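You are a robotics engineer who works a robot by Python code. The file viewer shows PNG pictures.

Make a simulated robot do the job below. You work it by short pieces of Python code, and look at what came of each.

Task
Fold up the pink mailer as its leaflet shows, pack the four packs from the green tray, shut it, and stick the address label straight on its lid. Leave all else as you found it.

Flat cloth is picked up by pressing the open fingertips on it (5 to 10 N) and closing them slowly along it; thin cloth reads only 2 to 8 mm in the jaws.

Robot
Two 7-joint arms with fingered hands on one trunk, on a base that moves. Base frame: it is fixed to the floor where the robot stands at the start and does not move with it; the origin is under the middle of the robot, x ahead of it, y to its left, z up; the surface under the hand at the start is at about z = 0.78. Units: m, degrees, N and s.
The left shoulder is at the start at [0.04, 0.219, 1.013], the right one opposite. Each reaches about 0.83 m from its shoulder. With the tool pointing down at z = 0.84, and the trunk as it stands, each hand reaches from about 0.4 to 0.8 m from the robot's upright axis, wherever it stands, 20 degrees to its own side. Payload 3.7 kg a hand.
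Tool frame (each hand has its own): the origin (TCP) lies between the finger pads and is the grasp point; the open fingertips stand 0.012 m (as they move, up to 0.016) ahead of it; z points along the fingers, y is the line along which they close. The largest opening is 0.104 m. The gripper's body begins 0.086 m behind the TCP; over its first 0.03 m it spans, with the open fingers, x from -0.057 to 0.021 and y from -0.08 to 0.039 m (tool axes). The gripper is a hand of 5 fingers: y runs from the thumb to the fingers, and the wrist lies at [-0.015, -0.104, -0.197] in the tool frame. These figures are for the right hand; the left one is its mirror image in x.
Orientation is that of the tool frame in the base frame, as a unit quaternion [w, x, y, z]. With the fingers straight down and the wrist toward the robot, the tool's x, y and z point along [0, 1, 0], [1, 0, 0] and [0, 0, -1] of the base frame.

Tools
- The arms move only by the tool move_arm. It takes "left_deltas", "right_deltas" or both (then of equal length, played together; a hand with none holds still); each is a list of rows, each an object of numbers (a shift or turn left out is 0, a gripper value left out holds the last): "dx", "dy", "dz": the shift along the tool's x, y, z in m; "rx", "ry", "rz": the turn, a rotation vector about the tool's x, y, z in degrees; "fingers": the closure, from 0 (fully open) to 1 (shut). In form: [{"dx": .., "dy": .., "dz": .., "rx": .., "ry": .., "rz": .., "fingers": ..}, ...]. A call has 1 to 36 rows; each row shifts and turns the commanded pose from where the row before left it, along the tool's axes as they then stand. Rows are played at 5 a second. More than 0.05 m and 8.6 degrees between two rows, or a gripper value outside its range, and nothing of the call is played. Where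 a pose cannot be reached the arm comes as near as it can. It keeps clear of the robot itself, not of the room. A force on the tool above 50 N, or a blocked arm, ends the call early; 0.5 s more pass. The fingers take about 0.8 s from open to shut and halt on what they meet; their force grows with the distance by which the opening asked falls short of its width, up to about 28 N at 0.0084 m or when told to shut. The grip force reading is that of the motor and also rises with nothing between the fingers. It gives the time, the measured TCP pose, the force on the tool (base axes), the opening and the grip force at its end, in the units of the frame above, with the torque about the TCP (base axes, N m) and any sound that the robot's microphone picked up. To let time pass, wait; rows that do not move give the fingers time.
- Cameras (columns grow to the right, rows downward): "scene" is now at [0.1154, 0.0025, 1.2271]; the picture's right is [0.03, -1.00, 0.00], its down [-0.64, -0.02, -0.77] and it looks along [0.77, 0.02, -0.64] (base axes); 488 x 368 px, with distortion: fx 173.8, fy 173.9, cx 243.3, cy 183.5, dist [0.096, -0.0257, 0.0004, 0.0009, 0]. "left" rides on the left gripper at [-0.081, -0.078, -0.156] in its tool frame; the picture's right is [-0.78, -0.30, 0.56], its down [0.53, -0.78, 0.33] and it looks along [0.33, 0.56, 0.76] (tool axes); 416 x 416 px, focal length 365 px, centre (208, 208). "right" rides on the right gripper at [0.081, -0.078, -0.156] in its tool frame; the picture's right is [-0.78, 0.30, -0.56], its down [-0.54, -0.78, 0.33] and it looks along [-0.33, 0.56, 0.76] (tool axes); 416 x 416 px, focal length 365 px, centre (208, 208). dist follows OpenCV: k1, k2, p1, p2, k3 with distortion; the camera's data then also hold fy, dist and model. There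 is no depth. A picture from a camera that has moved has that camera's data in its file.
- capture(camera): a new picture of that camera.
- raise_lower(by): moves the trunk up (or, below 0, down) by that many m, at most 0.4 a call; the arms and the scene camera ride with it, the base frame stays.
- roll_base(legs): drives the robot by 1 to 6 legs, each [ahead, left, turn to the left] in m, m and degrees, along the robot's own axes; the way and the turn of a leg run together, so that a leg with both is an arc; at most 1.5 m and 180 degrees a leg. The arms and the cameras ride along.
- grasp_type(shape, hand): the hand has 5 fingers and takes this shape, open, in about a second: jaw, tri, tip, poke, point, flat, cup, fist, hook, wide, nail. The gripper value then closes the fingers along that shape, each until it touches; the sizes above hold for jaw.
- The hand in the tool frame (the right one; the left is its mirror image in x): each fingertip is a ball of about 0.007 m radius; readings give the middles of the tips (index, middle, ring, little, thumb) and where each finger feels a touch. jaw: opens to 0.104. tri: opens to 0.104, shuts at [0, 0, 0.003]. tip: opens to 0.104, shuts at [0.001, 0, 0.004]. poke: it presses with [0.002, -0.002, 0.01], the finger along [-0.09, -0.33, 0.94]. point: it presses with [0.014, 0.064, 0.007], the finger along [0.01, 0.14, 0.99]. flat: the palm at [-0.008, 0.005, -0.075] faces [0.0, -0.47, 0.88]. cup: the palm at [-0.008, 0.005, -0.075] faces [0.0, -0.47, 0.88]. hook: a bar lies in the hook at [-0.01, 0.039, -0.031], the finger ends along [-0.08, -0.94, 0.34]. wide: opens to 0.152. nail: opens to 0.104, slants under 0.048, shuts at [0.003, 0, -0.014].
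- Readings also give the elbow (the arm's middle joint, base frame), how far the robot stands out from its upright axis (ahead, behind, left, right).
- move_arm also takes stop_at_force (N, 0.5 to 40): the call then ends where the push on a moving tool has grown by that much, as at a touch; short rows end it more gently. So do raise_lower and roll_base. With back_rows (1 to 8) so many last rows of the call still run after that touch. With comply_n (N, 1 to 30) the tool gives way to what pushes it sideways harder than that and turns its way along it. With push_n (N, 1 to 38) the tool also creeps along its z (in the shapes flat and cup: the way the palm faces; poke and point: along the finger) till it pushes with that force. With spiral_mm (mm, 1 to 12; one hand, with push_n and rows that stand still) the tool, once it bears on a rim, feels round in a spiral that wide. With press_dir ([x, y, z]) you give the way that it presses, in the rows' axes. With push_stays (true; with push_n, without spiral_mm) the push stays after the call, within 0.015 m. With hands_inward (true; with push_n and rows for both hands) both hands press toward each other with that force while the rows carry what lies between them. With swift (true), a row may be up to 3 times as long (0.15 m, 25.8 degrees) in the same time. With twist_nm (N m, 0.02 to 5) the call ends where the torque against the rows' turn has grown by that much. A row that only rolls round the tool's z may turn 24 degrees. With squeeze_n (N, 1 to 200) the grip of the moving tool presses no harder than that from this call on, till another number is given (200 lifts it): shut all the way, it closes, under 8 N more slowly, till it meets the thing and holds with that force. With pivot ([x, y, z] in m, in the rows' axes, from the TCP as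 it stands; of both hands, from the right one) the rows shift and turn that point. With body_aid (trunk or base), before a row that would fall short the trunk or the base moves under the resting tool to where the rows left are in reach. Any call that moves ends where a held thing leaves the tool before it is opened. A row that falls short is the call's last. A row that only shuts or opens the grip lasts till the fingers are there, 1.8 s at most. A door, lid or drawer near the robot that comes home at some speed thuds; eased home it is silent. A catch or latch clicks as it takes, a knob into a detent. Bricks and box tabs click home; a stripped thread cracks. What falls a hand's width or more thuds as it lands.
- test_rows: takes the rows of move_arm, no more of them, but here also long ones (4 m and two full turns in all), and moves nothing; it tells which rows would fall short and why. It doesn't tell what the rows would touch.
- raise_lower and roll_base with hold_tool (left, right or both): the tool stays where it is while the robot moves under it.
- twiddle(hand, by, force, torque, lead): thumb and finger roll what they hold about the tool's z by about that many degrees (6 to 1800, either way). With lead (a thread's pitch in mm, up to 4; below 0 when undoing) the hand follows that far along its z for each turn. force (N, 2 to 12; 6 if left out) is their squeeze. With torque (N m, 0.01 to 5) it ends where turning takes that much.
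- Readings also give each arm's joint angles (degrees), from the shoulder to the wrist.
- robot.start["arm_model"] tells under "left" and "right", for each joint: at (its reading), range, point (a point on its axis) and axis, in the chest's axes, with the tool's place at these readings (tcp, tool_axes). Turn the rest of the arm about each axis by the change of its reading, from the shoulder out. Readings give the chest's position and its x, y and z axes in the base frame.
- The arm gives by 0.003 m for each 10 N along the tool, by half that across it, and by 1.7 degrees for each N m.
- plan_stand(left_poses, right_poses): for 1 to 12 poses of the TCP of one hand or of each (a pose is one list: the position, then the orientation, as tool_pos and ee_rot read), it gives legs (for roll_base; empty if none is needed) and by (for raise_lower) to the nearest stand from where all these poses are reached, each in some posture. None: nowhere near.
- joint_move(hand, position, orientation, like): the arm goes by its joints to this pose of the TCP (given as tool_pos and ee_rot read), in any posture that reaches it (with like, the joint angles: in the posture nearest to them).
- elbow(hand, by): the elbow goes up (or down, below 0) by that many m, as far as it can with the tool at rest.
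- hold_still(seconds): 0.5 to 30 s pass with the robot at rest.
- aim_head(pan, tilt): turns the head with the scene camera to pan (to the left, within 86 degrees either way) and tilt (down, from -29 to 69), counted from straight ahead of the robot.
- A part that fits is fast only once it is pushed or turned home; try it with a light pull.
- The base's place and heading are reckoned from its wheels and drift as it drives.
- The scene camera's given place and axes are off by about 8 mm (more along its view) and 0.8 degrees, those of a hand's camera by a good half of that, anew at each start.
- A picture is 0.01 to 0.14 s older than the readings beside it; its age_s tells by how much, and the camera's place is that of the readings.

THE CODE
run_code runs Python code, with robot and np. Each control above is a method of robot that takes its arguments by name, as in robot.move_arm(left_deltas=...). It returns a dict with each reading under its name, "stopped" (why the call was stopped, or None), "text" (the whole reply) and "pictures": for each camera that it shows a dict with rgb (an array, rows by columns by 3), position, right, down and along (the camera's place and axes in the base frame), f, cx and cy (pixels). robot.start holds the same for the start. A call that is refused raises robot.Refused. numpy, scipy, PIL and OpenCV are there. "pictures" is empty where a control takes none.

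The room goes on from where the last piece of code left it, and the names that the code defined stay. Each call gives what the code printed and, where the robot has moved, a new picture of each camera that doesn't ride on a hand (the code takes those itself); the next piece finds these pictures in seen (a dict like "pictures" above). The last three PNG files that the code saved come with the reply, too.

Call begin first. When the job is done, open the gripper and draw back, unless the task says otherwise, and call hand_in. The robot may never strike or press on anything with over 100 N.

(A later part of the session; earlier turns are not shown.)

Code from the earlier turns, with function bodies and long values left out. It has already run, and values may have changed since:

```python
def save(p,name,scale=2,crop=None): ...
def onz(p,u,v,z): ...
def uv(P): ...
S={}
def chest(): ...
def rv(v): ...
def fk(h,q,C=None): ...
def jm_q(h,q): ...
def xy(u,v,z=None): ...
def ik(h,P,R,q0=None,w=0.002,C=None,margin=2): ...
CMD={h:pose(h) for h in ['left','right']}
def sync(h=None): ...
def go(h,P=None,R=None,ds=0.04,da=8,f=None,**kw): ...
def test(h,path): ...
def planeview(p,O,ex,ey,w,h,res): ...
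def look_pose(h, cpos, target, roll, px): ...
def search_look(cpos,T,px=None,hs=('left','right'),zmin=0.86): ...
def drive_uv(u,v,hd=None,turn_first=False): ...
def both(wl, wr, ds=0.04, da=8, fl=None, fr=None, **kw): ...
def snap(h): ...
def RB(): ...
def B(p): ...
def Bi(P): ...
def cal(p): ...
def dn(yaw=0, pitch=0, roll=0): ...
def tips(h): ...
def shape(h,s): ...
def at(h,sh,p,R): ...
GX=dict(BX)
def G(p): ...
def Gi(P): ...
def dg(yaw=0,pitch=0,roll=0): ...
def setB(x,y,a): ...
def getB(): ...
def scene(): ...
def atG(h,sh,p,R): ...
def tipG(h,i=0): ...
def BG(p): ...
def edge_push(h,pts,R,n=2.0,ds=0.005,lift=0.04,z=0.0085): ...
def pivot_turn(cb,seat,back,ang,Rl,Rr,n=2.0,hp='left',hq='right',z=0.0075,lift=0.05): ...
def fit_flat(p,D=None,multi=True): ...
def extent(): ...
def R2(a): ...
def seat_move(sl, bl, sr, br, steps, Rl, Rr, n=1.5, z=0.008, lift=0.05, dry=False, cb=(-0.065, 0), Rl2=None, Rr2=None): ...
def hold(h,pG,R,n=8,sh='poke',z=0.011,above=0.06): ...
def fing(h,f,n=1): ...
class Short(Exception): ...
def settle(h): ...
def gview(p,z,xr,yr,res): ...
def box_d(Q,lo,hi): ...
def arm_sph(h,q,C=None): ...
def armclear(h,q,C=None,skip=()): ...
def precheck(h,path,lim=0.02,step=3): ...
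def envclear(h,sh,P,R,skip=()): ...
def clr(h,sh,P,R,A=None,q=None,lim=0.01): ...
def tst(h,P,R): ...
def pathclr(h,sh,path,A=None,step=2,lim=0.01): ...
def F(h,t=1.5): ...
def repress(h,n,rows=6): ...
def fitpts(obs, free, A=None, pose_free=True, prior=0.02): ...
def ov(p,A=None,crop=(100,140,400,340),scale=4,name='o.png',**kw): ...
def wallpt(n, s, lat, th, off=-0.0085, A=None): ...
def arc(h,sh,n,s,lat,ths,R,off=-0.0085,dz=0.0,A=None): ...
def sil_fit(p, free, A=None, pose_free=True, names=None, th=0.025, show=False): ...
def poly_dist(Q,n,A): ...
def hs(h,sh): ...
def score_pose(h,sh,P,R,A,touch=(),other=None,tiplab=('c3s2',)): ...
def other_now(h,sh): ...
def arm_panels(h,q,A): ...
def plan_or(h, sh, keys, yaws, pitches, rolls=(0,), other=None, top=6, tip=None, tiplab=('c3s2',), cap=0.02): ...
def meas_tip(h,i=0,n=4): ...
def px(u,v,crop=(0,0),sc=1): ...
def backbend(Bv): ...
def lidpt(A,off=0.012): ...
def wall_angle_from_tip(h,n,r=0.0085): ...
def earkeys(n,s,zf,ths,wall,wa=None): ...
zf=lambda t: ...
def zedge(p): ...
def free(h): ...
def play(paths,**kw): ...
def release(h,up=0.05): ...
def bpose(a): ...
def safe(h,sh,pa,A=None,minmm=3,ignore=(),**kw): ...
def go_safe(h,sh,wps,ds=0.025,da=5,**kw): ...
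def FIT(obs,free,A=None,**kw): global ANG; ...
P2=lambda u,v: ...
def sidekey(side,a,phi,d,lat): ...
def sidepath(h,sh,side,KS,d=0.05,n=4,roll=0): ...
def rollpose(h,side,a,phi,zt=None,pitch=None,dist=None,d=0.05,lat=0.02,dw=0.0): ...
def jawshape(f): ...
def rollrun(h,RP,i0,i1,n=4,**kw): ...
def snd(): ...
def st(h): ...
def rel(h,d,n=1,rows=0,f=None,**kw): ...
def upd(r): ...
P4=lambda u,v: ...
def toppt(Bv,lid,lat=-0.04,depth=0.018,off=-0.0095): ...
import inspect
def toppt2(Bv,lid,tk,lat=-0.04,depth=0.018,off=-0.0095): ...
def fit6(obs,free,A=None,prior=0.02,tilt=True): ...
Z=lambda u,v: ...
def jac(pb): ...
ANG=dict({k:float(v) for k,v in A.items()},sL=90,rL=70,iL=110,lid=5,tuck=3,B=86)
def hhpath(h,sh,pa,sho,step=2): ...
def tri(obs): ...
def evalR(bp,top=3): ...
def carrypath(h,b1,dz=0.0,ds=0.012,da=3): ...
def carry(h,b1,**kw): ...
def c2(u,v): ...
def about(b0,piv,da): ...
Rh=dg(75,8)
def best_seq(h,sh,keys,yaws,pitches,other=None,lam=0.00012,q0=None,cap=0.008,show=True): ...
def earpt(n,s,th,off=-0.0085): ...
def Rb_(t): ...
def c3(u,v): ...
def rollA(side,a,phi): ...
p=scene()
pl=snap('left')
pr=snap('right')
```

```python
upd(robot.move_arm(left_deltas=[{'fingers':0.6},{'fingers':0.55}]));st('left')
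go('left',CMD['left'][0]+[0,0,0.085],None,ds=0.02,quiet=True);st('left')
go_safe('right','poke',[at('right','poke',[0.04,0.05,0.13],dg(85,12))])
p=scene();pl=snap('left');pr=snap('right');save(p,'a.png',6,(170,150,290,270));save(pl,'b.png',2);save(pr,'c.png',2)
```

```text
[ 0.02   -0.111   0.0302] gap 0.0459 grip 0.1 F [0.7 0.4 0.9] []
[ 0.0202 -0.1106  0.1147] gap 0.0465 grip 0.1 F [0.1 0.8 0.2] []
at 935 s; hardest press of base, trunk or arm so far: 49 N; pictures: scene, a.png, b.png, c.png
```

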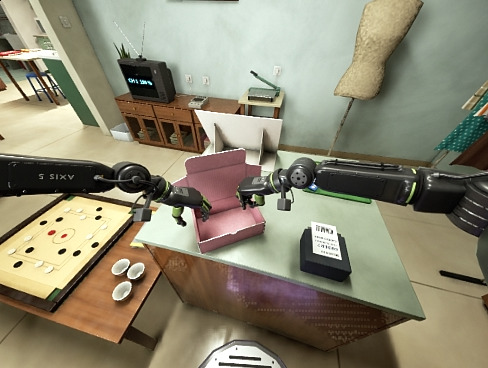

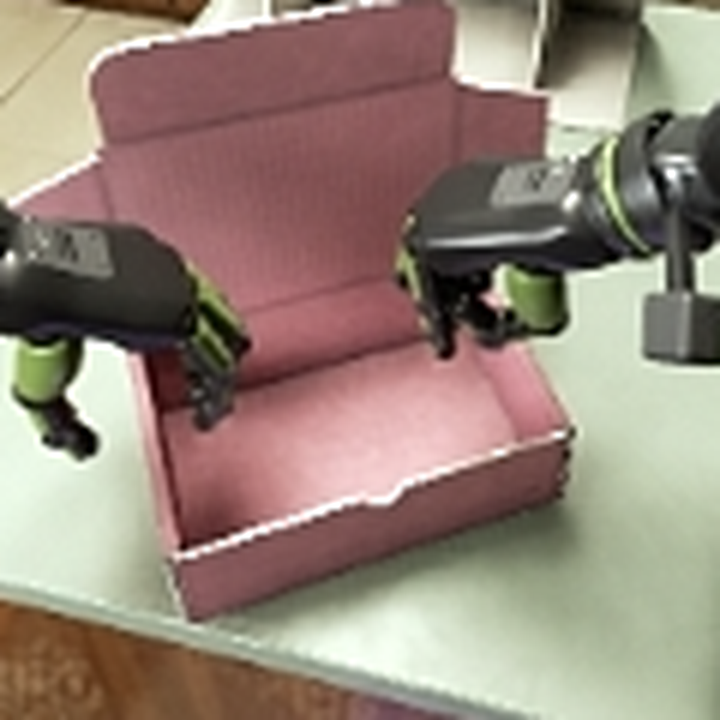

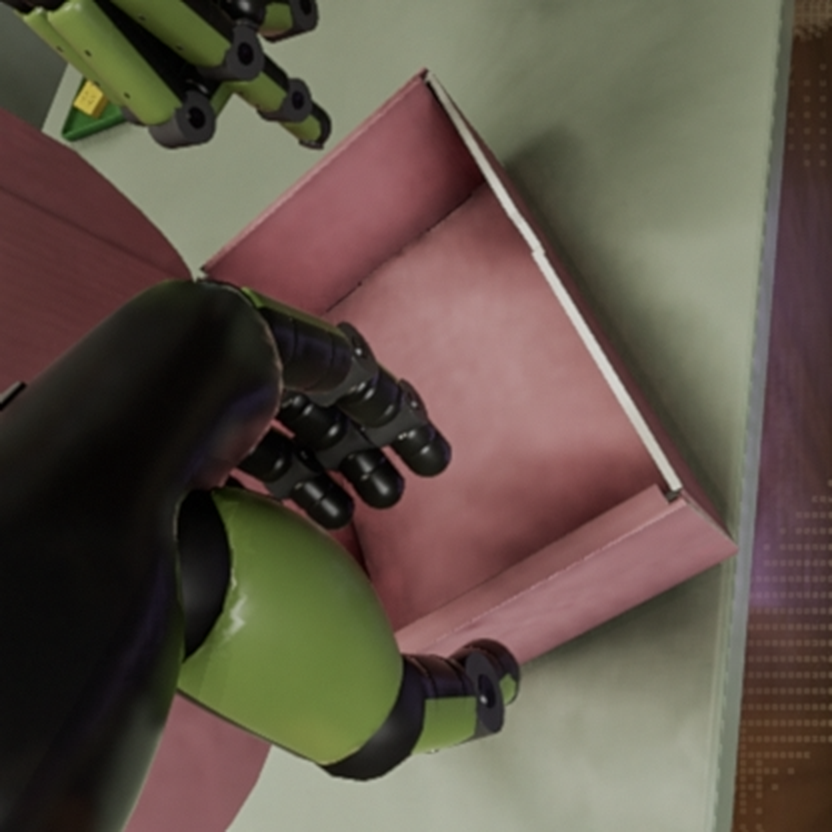

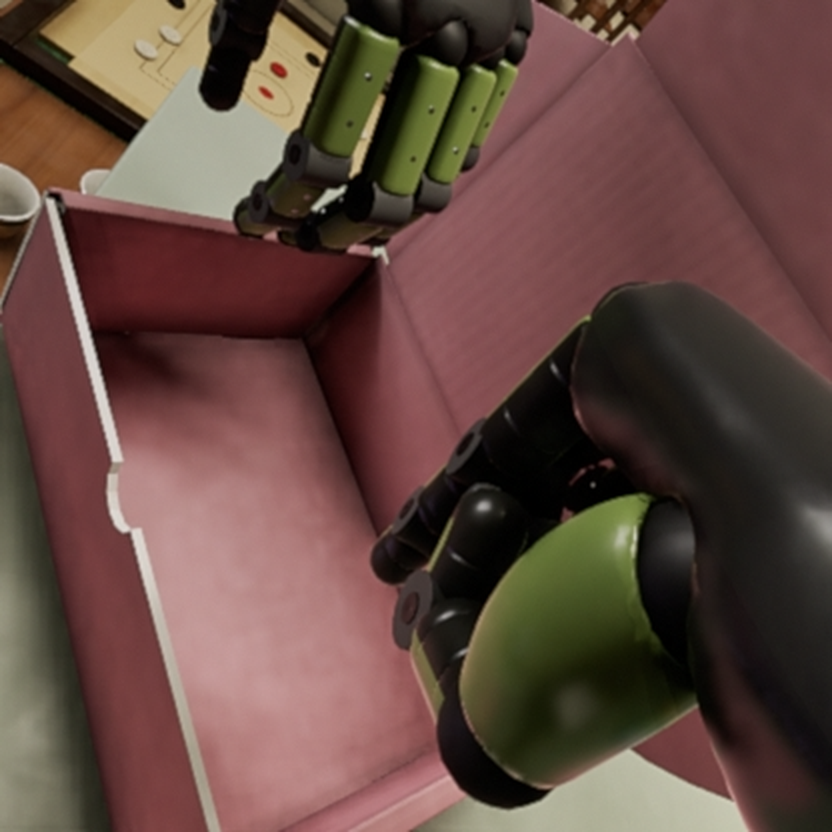

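```python
cr=cal(pr);cl=cal(pl)
obs=[(cl,'floor',(0.0755,-0.1165),P2(738,550)),(cl,'F',(0.1455,-0.112),P2(677,490)),(cl,'F',(0.1455,0.112),P2(430,76)),(cl,'sL',(-0.075,0.1865),P2(202,270)),
(cr,'F',(0.1455,-0.112),P2(50,197)),(cr,'floor',(0.0755,-0.1165),P2(2,310)),(cr,'B',(-0.1455,-0.112),P2(381,257)),(cr,'tuck',(-0.2895,-0.101),P2(634,38))]
FIT(obs,['F','B','lid'])
go('left',CMD['left'][0]+[0,0,0.03],None,quiet=True);shape('left','poke');sync('left')
Rl=dg(-50,12);Rr=dg(85,12)
go_safe('left','poke',[at('left','poke',[0.02,-0.1095,0.12],Rl),at('left','poke',[0.02,-0.1095,0.094],Rl)])
go_safe('right','poke',[at('right','poke',[0.02,0.1095,0.12],Rr),at('right','poke',[0.02,0.1095,0.094],Rr)])
pl=snap('left');pr=snap('right');ov(pl,crop=None,scale=2,name='b.png');ov(pr,crop=None,scale=2,name='c.png')
```

```text
pose [-0.1837, 0.0254, 214.7807] {'F': np.float64(87.9), 'B': np.float64(87.4), 'lid': np.float64(-1.6)} res [2.5 0.9 1.  1.8 4.4 2.2 1.2 5.4]
at 941 s; hardest press of base, trunk or arm so far: 49 N; pictures: scene, b.png, c.png
```

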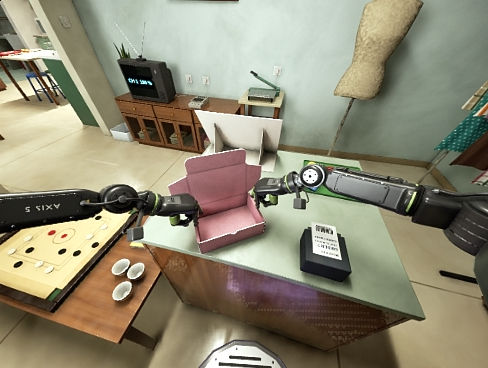

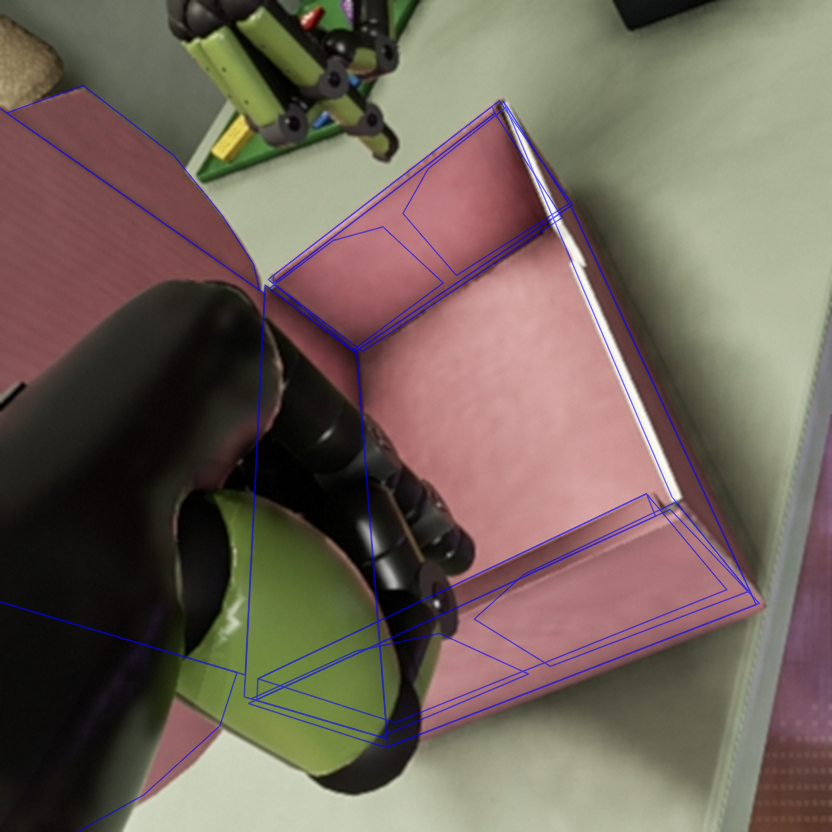

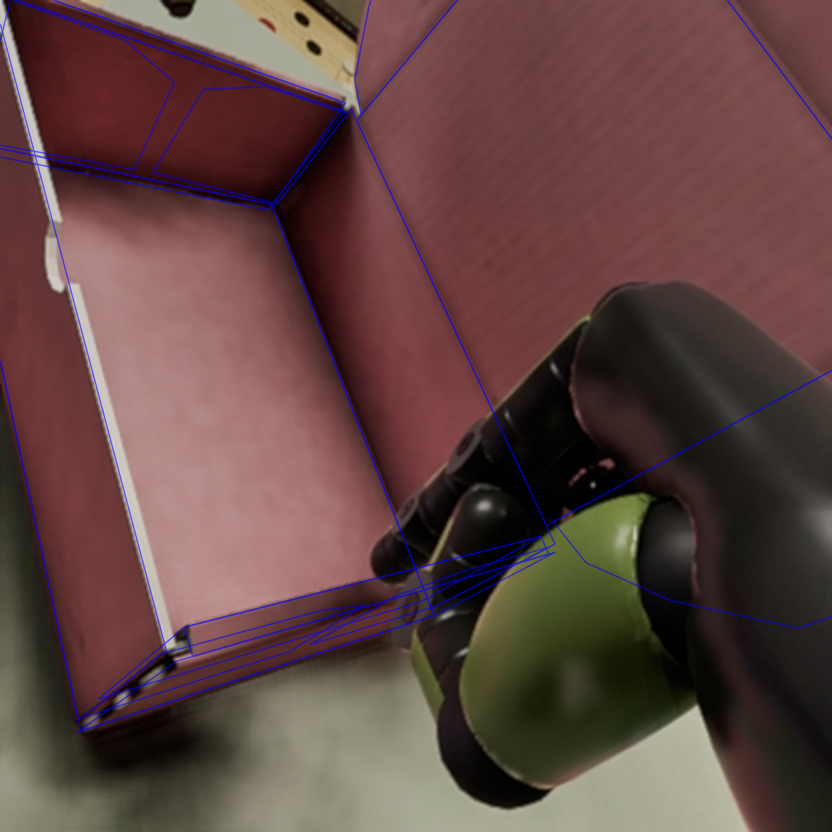

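```python
both([at('left','poke',[0.02,-0.1105,0.084],Rl)],[at('right','poke',[0.02,0.1103,0.084],Rr)],ds=0.005,quiet=True)
pd=[float(v) for v in Rr.T@[0,0,-1]];print(np.round(pd,2),np.round(Rl.T@[0,0,-1],2))
for n in (3,12,24):
    play({h:[CMD[h]]*5 for h in CMD},push_n=n,press_dir=pd,quiet=True)
    print(n,[ (Bi(tips(h)[0]).round(4).tolist(),(np.array(S[h+'_ft_force'])@RB()).round(1).tolist()) for h in ('left','right')],snd())
    sync()
    if abs(Bi(tips('left')[0])[2]-0.081)>0.005 or abs(Bi(tips('right')[0])[2]-0.081)>0.005: break
pl=snap('left');pr=snap('right');save(pl,'b.png',2);save(pr,'c.png',2)
```

```text
[ 0.   -0.21  0.98] [ 0.   -0.21  0.98]
3 [([0.0197, -0.1092, 0.0814], [0.7, 0.8, 2.2]), ([0.0207, 0.1102, 0.0822], [-0.0, -0.4, 4.0])] []
   NOTE t=944.9: heard: click, click
12 [([0.019, -0.1107, 0.0794], [-0.8, -0.9, 12.1]), ([0.0195, 0.1107, 0.0808], [1.8, 1.5, 12.2])] ['heard: click, click']
24 [([0.019, -0.109, 0.0757], [1.0, 0.2, 25.1]), ([0.0181, 0.1044, 0.064], [-0.8, -3.9, 2.2])] []
at 947 s; hardest press of base, trunk or arm so far: 49 N; pictures: scene, b.png, c.png
```

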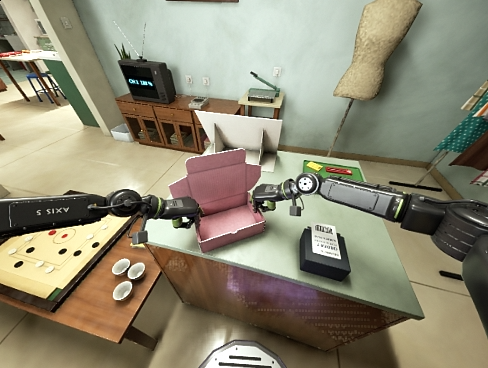

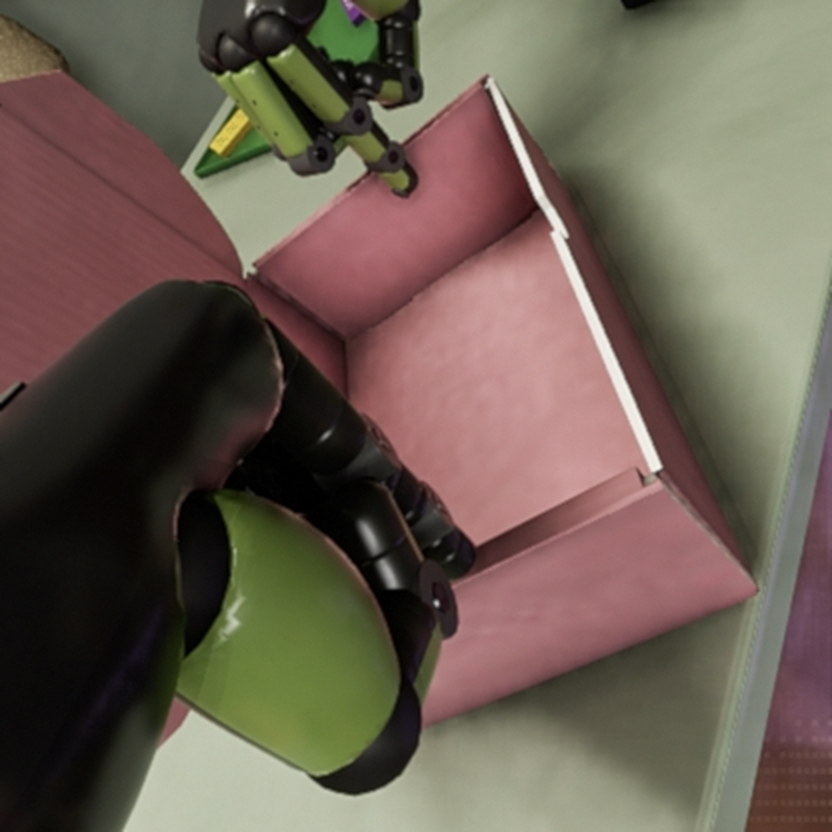

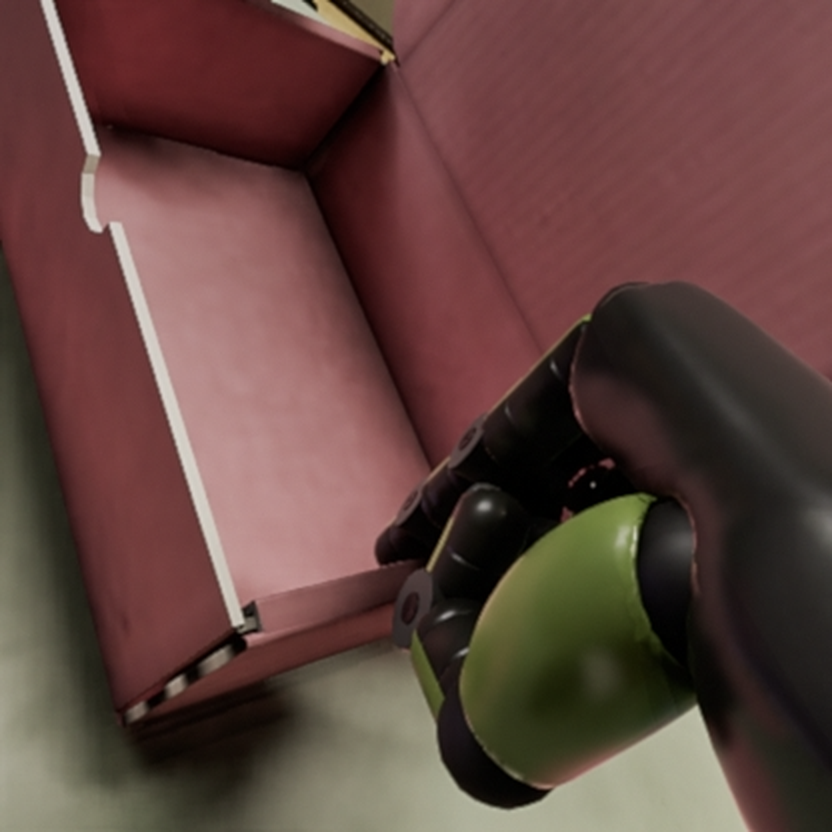

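```python
rel('right',[0,-0.008,0.002],n=2,rows=1);st('right')
rel('right',[0,0,0.035],n=3);st('right')
rel('left',[0,0,0.006],n=3,rows=2);st('left')
rel('left',[0,0,0.02],n=3,rows=2);st('left');sync()
upd(robot.hold_still(seconds=2));print(snd())
pl=snap('left');pr=snap('right');ov(pl,crop=None,scale=2,name='b.png');ov(pr,crop=None,scale=2,name='c.png')
save(np.hstack([pl['rgb'][215:295,290:370],pr['rgb'][275:355,55:135]]),'a.png',8)
```

```text
[0.0202 0.1036 0.0672] gap 0.0002 grip 0.0 F [-0.8 -2.   0.2] []
[0.0203 0.1048 0.1025] gap 0.0002 grip 0.1 F [-0.1  0.3 -0.9] []
[ 0.0154 -0.1101  0.0798] gap 0.0 grip 0.1 F [-1.2  0.7 14.8] []
[ 0.0175 -0.1122  0.0915] gap 0.0 grip 0.1 F [ 0.3  0.2 -0.2] []
[]
at 955 s; hardest press of base, trunk or arm so far: 49 N; pictures: scene, b.png, c.png, a.png
```

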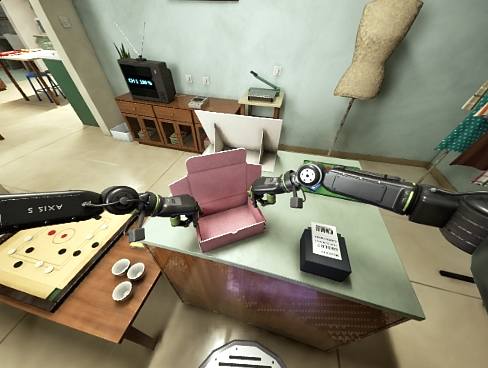

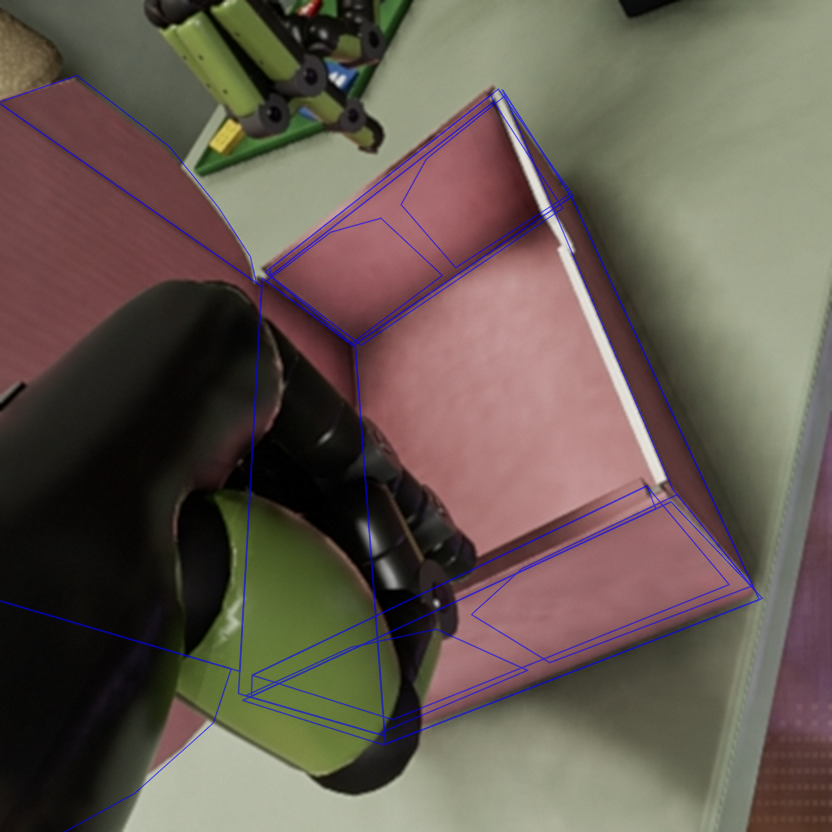

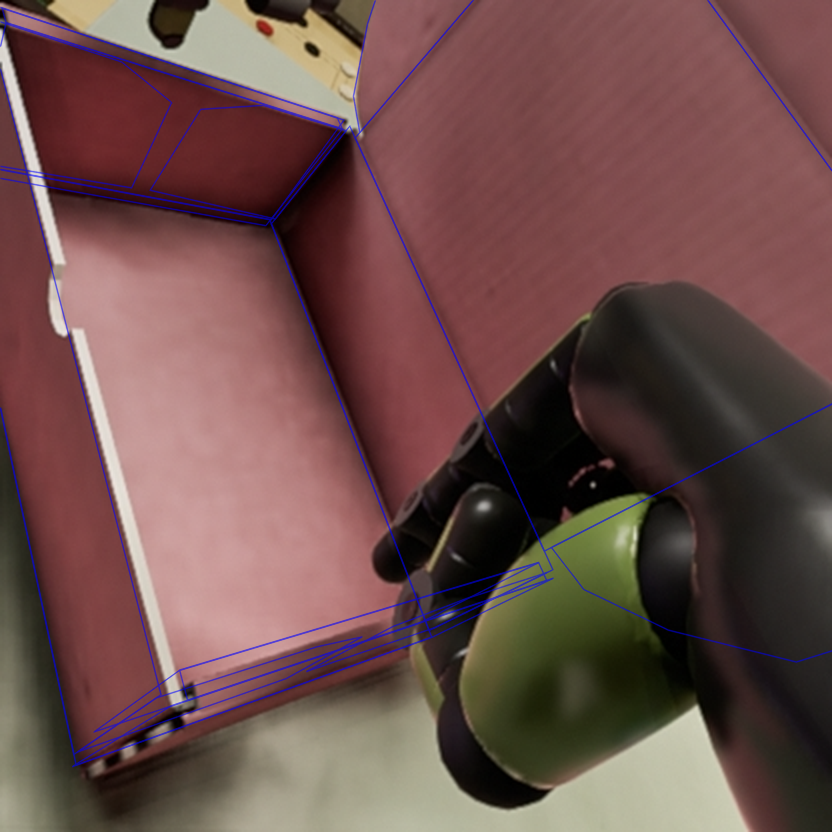

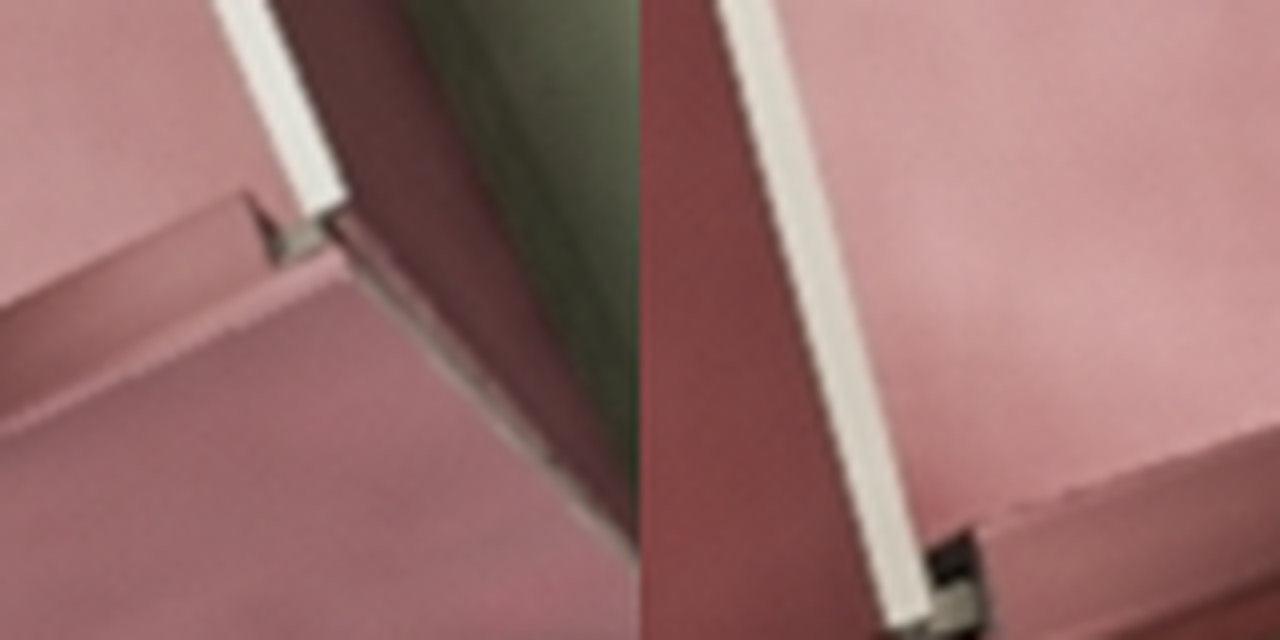

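```python
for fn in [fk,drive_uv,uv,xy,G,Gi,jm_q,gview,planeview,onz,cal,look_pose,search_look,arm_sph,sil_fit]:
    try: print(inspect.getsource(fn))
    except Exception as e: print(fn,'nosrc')
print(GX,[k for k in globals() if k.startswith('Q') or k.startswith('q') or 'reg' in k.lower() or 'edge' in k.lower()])
go_safe('right','poke',[at('right','poke',[0.03,0.12,0.15],Rr),atG('right','poke',[-0.12,-0.20,0.2],dg(30,25))])
go_safe('right','poke',[atG('right','poke',[0.02,-0.33,0.2],dg(5,30))])
pr=snap('right');save(pr,'b.png',2)
```

```text
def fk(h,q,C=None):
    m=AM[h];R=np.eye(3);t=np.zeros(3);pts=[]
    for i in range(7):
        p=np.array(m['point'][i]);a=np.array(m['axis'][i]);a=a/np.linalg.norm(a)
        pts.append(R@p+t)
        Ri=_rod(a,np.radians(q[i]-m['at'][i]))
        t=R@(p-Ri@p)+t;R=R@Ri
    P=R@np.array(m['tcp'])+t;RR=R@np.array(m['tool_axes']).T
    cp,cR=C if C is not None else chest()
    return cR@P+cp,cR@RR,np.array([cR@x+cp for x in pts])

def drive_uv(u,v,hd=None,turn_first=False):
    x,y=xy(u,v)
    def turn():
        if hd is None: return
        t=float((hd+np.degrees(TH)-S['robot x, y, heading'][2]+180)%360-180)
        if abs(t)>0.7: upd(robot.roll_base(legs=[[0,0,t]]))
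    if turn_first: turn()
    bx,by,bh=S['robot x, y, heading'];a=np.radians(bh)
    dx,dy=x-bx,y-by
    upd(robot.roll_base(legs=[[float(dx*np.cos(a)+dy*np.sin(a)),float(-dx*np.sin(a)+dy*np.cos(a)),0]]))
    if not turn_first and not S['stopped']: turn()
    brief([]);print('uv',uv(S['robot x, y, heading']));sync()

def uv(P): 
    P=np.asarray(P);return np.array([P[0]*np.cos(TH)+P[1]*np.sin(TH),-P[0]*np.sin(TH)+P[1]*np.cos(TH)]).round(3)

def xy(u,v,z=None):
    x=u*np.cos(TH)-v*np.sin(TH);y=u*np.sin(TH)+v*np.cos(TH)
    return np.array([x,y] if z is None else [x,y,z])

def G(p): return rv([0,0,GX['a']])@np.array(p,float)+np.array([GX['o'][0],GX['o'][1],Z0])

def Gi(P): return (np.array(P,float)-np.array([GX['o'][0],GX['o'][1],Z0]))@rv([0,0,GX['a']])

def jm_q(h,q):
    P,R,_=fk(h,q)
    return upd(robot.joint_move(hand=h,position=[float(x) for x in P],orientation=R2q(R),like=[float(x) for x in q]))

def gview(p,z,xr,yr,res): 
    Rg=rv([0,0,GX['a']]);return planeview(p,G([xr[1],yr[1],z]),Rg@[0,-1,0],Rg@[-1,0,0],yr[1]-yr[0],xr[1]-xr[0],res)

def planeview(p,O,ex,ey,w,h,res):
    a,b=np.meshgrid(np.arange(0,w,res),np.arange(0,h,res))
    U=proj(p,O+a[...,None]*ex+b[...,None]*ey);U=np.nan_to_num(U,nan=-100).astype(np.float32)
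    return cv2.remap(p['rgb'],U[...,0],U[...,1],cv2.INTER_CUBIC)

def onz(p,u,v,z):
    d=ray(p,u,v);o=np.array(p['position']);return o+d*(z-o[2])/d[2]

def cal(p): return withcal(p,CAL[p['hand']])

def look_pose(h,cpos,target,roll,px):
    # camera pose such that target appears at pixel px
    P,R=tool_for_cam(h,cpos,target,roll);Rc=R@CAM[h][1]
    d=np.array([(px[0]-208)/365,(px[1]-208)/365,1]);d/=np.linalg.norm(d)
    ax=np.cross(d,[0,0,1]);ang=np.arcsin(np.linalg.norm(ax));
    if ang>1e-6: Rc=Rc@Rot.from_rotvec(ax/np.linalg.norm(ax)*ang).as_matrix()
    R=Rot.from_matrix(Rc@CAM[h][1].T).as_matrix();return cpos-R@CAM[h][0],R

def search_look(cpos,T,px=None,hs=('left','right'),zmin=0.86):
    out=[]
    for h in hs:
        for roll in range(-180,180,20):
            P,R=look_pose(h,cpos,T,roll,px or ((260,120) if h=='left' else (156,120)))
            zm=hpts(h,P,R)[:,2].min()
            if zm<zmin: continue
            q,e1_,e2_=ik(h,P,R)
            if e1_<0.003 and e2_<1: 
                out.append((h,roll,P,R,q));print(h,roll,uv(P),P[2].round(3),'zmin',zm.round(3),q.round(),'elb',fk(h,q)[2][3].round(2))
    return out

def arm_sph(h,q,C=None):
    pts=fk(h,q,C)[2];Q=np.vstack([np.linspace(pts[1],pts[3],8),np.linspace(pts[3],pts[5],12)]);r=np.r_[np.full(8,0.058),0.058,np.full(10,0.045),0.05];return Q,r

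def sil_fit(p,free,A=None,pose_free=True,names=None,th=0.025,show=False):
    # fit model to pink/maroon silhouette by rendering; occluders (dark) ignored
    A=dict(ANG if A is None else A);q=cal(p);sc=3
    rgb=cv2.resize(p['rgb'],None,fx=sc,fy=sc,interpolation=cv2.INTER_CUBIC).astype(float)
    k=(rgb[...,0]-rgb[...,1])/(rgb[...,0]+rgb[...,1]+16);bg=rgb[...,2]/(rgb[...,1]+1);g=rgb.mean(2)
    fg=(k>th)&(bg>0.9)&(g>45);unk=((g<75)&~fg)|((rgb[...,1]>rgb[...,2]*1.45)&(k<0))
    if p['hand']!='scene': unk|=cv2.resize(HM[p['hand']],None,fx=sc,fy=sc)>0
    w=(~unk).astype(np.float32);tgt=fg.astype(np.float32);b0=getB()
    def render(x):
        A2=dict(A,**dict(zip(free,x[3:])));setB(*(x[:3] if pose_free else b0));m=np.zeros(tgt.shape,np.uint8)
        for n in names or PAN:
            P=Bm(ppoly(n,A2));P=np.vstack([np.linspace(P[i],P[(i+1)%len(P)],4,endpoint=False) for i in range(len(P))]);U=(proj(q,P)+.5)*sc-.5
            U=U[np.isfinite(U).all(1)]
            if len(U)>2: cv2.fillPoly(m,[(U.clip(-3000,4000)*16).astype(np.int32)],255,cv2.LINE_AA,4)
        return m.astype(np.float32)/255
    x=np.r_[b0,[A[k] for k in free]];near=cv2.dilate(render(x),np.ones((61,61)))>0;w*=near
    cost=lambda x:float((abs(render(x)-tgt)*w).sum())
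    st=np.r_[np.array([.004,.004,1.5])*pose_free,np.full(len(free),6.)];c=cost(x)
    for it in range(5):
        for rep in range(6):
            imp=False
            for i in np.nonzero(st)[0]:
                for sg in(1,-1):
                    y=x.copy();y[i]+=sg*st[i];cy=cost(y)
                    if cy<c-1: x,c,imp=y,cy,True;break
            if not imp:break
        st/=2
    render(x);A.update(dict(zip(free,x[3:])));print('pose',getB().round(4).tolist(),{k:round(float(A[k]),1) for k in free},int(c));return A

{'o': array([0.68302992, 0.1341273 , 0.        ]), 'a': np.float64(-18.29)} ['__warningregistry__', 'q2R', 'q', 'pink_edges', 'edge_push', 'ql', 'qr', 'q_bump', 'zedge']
at 962 s; hardest press of base, trunk or arm so far: 49 N; pictures: scene, b.png
```

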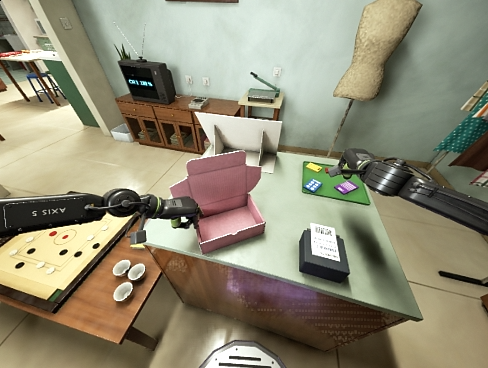

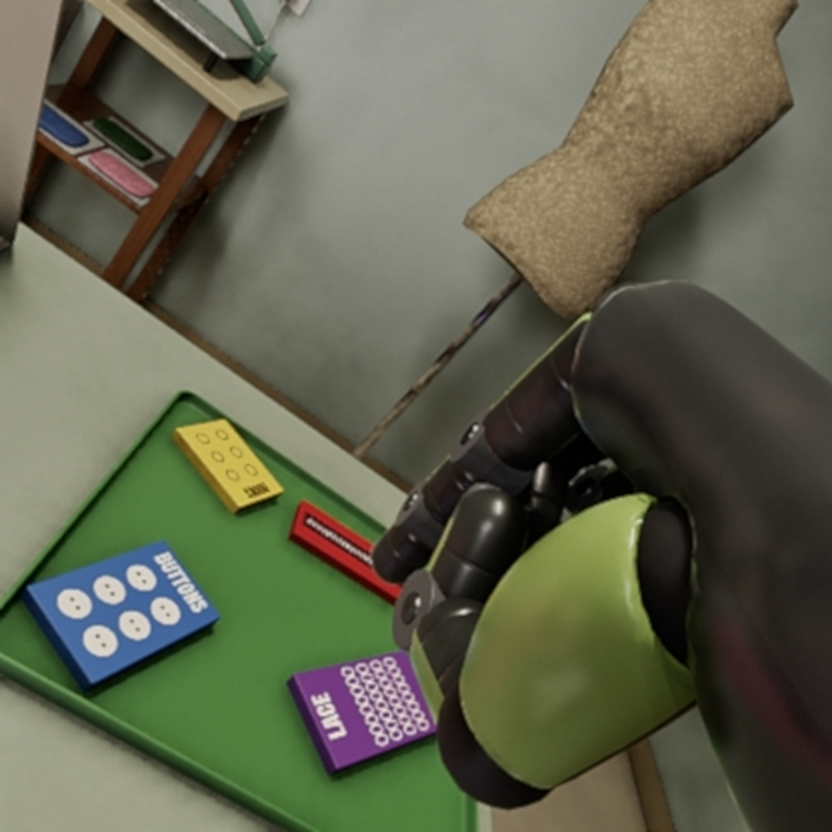

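```python
PK=[pr]
go_safe('right','poke',[atG('right','poke',[0.02,-0.40,0.22],dg(-14,22))]);PK.append(snap('right'))
go_safe('right','poke',[atG('right','poke',[0.03,-0.50,0.16],dg(8,35))]);PK.append(snap('right'))
save(PK[1],'a.png',2);save(PK[2],'b.png',2)
ims=[gview(cal(q_),0.014,(0.06,0.38),(-0.57,-0.23),0.0006) for q_ in PK]
save(np.hstack(ims),'c.png',1)
```

```text
at 967 s; hardest press of base, trunk or arm so far: 49 N; pictures: scene, a.png, b.png, c.png
```

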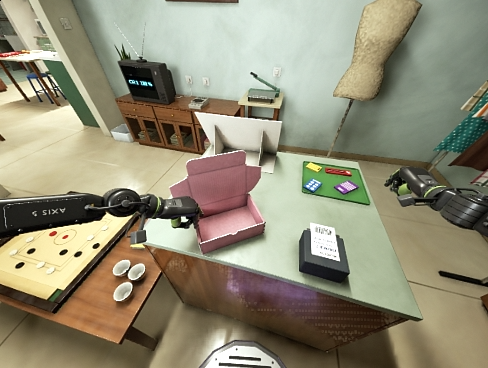

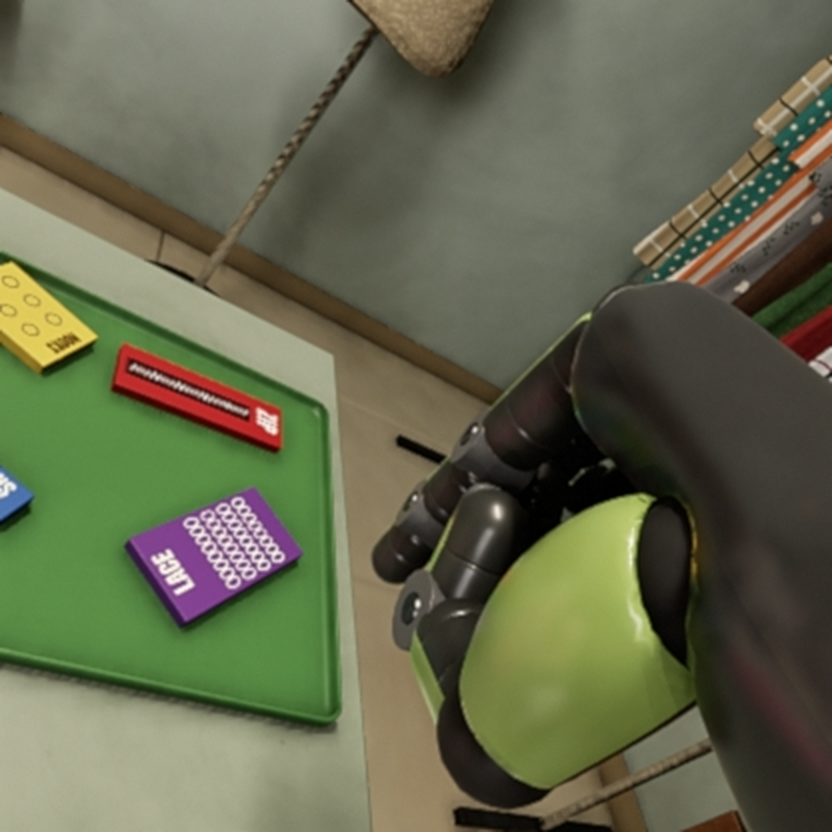

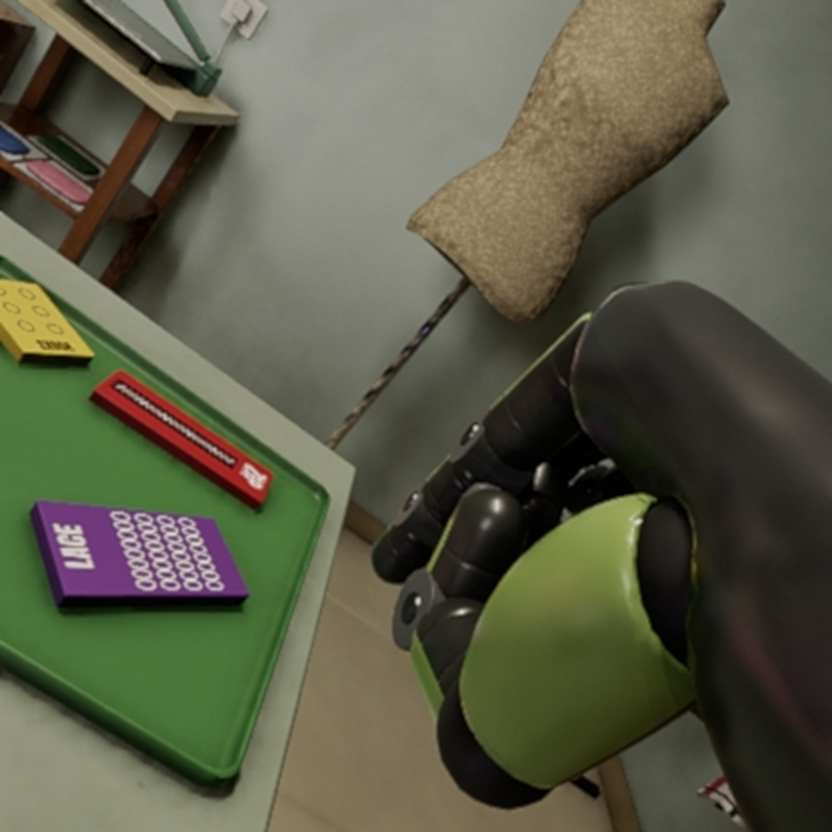

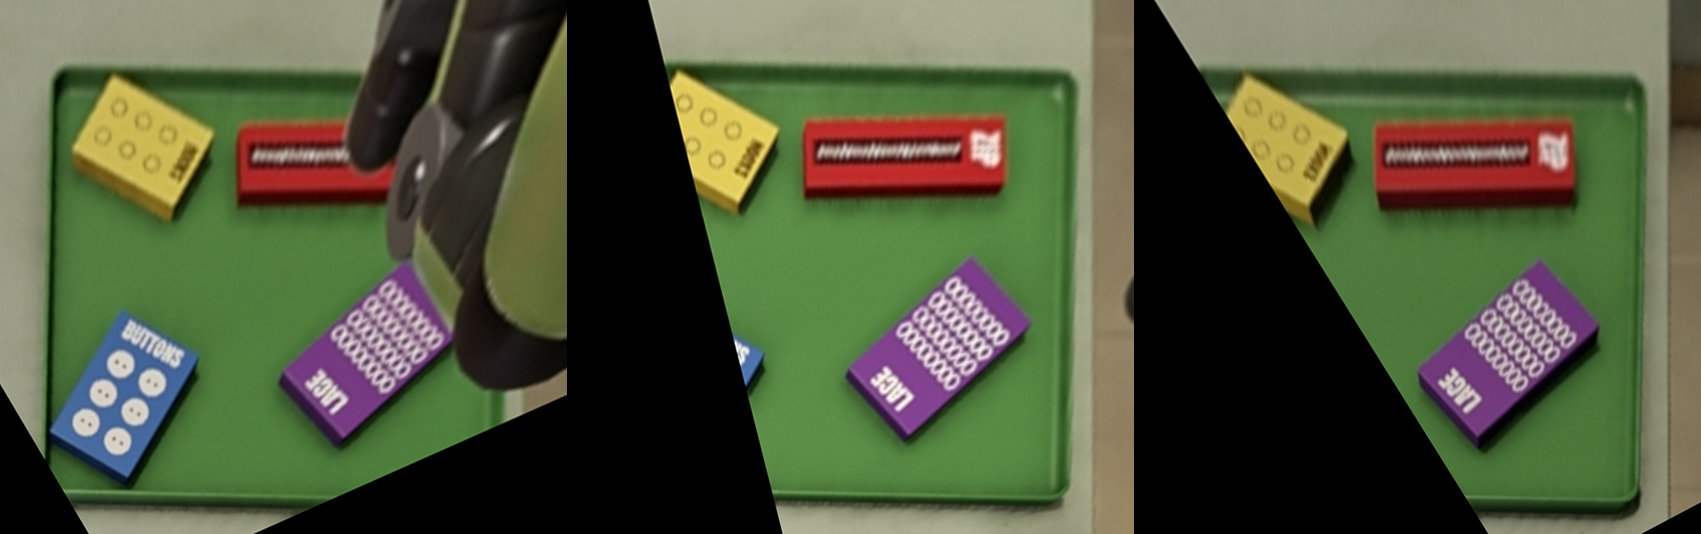

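```python
PACK={'blue':dict(c=(0.145,-0.305),w=0.051,l=0.085,yaw=60),'purple':dict(c=(0.173,-0.453),w=0.050,l=0.101,yaw=43),'yellow':dict(c=(0.296,-0.316),w=0.069,l=0.051,yaw=60.5),'red':dict(c=(0.290,-0.433),w=0.036,l=0.119,yaw=181)}
cp0,cR0=chest();bx=S['robot x, y, heading'];off=rv([0,0,-bx[2]])@(cp0-np.array([bx[0],bx[1],0]));print(off)
def chestG(X,Y,hd,z=1.15):
    R=rv([0,0,GX['a']+hd]);return G([X,Y,0])*[1,1,0]+R@[off[0],off[1],0]+[0,0,z],R
Q0=[[60,10,-90,80,30,-60,60],[70,10,-95,70,100,-40,-40],[10,20,-10,80,40,-70,0],[40,30,-40,70,110,-70,-80]]
def ikbest(h,P,R,C):
    best=None
    for q0 in Q0:
        q,e1,e2=ik(h,P,R,q0=q0,C=C,margin=3)
        if best is None or e1+e2*0.003<best[1]+best[2]*0.003-1e-4: best=(q,e1,e2)
        if e1<0.0005 and e2<0.3 and q[3]>20: break
    return best
for X,hd,z in [(-0.05,90,1.15),(-0.05,90,1.08),(-0.05,105,1.1),(0.05,110,1.1),(-0.12,85,1.1)]:
    C=chestG(X,-0.90,hd,z);out=[]
    for k,v in PACK.items():
        q,e1,e2=ikbest('right',G([*v['c'],0.014]),dg(v['yaw'],0),C);out.append('%s %.0f/%.0f e%d'%(k,e1*1000,e2,q[3]))
    for x,y in ((-0.07,-0.15),(0.04,-0.15)):
      for zz in (0.02,0.11):
        q,e1,e2=ikbest('right',G([x,y,zz]),dg(90,0),C);out.append('box %.0f/%.0f e%d'%(e1*1000,e2,q[3]))
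    print((X,hd,z),out)
```

```text
[ 0.0062507 -0.0017829  1.1572   ]
(-0.05, 90, 1.15) ['blue 0/0 e82', 'purple 0/0 e114', 'yellow 0/0 e84', 'red 0/0 e71', 'box 31/7 e7', 'box 19/5 e7', 'box 12/3 e7', 'box 2/1 e7']
(-0.05, 90, 1.08) ['blue 0/0 e88', 'purple 0/0 e120', 'yellow 0/0 e90', 'red 0/0 e77', 'box 21/5 e7', 'box 16/4 e7', 'box 4/1 e7', 'box 0/0 e7']
(-0.05, 105, 1.1) ['blue 0/0 e102', 'purple 0/0 e131', 'yellow 0/0 e102', 'red 0/0 e88', 'box 0/0 e36', 'box 0/0 e42', 'box 0/0 e53', 'box 0/0 e57']
(0.05, 110, 1.1) ['blue 0/0 e101', 'purple 0/0 e128', 'yellow 0/0 e109', 'red 0/0 e103', 'box 2/1 e7', 'box 0/0 e22', 'box 0/0 e49', 'box 0/0 e54']
(-0.12, 85, 1.1) ['blue 0/0 e82', 'purple 0/0 e116', 'yellow 0/0 e78', 'red 0/0 e57', 'box 22/5 e7', 'box 16/4 e7', 'box 11/3 e7', 'box 6/2 e7']
at 967 s; hardest press of base, trunk or arm so far: 49 N; pictures: none, as the robot has not moved
```

```python
go_safe('right','poke',[atG('right','poke',[-0.15,-0.52,0.22],dg(10,35))])
go_safe('left','poke',[at('left','poke',[0.025,-0.112,0.13],dg(-54,5))])
shape('left','jaw');sync('left');fing('left',0.68,2)
b=getB();setB(b[0]+0.0012,b[1]-0.0017,b[2])
Rg=dn(90,0)
go_safe('left',jawshape(0.68),[(B([0.022,-0.1115,0.11]),Rg),(B([0.022,-0.1115,0.032]),Rg)],ds=0.015)
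upd(robot.move_arm(left_deltas=[{'fingers':0.85},{'fingers':1.0},{'fingers':1.0}],squeeze_n=20));st('left')
b_keep=getB().copy()
for b1 in [(-0.12,-0.04,235),(-0.02,-0.125,272)]:
    pa=carrypath('left',b1);print(b1,len(pa),test('left',pa)[:150],precheck('left',pa)[0],precheck('left',pa)[1][-1][1].round())
```

```text
[ 0.0215 -0.1117  0.0314] gap 0.0052 grip 20.8 F [-0.2 -0.7 -0.7] []
(-0.12, -0.04, 235) 8 every row is in reach
left fingertips at the last pose, as now bent (base frame): [[0.472, 0.199, 0.807], [0.485, 0.21, 0.808], [0.498, 0.221, 0.812], (0.104, 'table', 7) [ 107.   26. -146.  100.  -58.    3.  171.]
(-0.02, -0.125, 272) 20 left hand would fall short: row 12, 13, 14, 15, 16, 17, 18, 19, 20 (row 12: joint 5, 7 at its end (1 is at the shoulder); short by 0.016 m and 3.0 deg (0.088, 'disp', 19) [ 106.  -16. -143.   81.   67.  -38.  110.]
at 978 s; hardest press of base, trunk or arm so far: 49 N; pictures: scene
```

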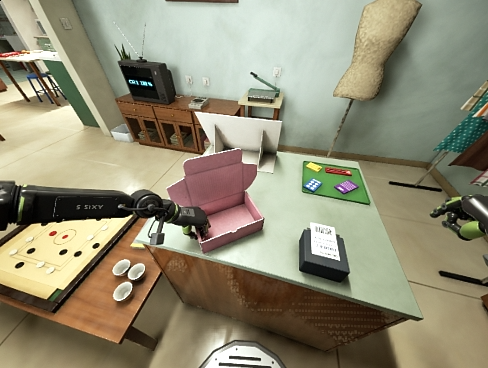

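```python
print(S['left_fingertips'],S.get('left_touch'),S['left_joint angles'],S['left_elbow'])
upd(robot.move_arm(left_deltas=[{'fingers':0.85},{'fingers':0.7},{'fingers':0.68}]));sync('left')
upd(robot.elbow(hand='left',by=-0.12));print(S['left_joint angles'],S['left_elbow']);sync('left');st('left')
pa=carrypath('left',(-0.02,-0.125,272));print(test('left',pa)[:250],precheck('left',pa)[0],precheck('left',pa)[1][-1][1].round())
```

```text
[[-0.0065, 0.0088, 0.0041], [0.0097, 0.0081, 0.0027], [0.0273, 0.0068, -0.0002], [0.042, 0.0067, -0.0129], [-0.0007, -0.0105, 0.003]] [[-0.007, 0.0034, 0.0043], [0.0105, 0.0025, 0.0027], [0.0265, 0.0017, -0.0002], None, [-0.0008, -0.0055, 0.0013]] [97.8, 53.6, -129.1, 105.8, -71.6, 22.7, 146.7] [0.3037, 0.6193, 1.1695]
[55.2, 58.4, -72.9, 105.8, -94.1, 48.3, 152.2] [0.2585, 0.6389, 1.0549]
[ 0.0216 -0.112   0.0313] gap 0.0324 grip 0.0 F [-0.3 -1.   0.9] []
left hand would fall short: row 12, 13, 14, 15, 16, 17, 18, 19, 20 (row 12: joint 5, 7 at its end (1 is at the shoulder); short by 0.016 m and 3.0 degrees; another posture of the arm reaches the last pose; with body_aid the robot looks for a place fr (0.086, 'table', 19) [  26.  -14.  -15.   82. -163.   71.  171.]
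at 982 s; hardest press of base, trunk or arm so far: 49 N; pictures: scene
```

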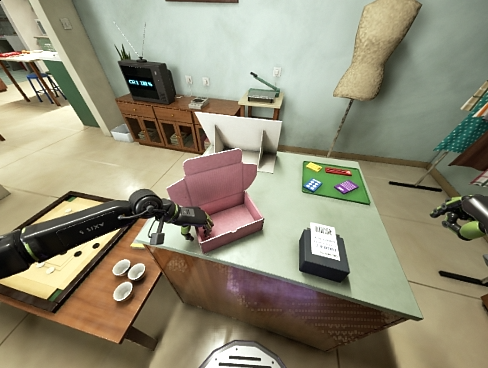

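```python
go('left',CMD['left'][0]+[0,0,0.085],None,ds=0.02,quiet=True)
js=jawshape(0.68)
go_safe('left',js,[(G([-0.33,0.24,0.17]),dg(-40,20)),(G([-0.36,0.36,0.2]),dg(-25,35))])
q1=np.array(S['left_joint angles']);P,R=CMD['left']
q2,e1,e2=ik('left',P,R,q0=[10,50,-15,110,80,-40,-30],w=0.02);print(q1,q2.round(),e1)
def jcheck(h,sh,q1,q2):
    w={}
    for t in np.linspace(0,1,21):
        q=q1+(q2-q1)*t;P,R,_=fk(h,q)
        for k,v in clr(h,sh,P,R,None,q,lim=0.06).items():
            if k not in w or v[0]<w[k][0]: w[k]=(*v,round(t,2))
    print(w,[Gi(fk(h,q1+(q2-q1)*t)[0]).round(2).tolist() for t in (0.25,0.5,0.75)])
jcheck('left',js,q1,q2)
```

```text
[ 63.4 106.9 -84.9  99.9   0.7  41.5  77.9] [-10.  47.  46.  99. 105. -77. -52.] 2.6930728534262545e-05
{} [[-0.21, 0.38, 0.3], [-0.17, 0.39, 0.3], [-0.22, 0.38, 0.23]]
at 987 s; hardest press of base, trunk or arm so far: 49 N; pictures: scene
```

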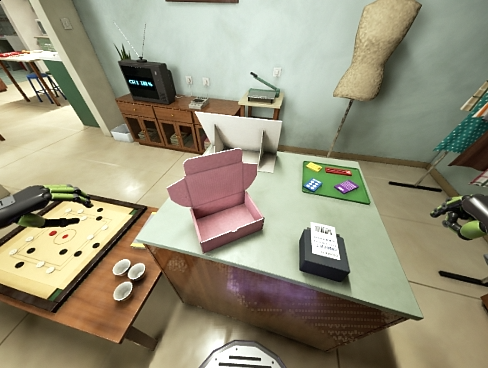

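```python
jm_q('left',q2);sync('left');print(S['left_joint angles'])
p=scene();ov(p,crop=(130,130,320,290),scale=5,name='a.png')
go_safe('left',js,[(G([-0.31,0.22,0.16]),dg(-45,15)),(B([0.022,-0.1115,0.12]),Rg)])
print(S['left_joint angles'])
pl=snap('left');ov(pl,crop=None,scale=2,name='b.png')
```

```text
[-28.6, 57.0, 46.8, 99.9, 120.5, -61.7, -58.2]
[-53.2, 134.4, 28.2, 111.3, 143.3, -20.0, -52.7]
at 995 s; hardest press of base, trunk or arm so far: 49 N; pictures: scene, a.png, b.png
```

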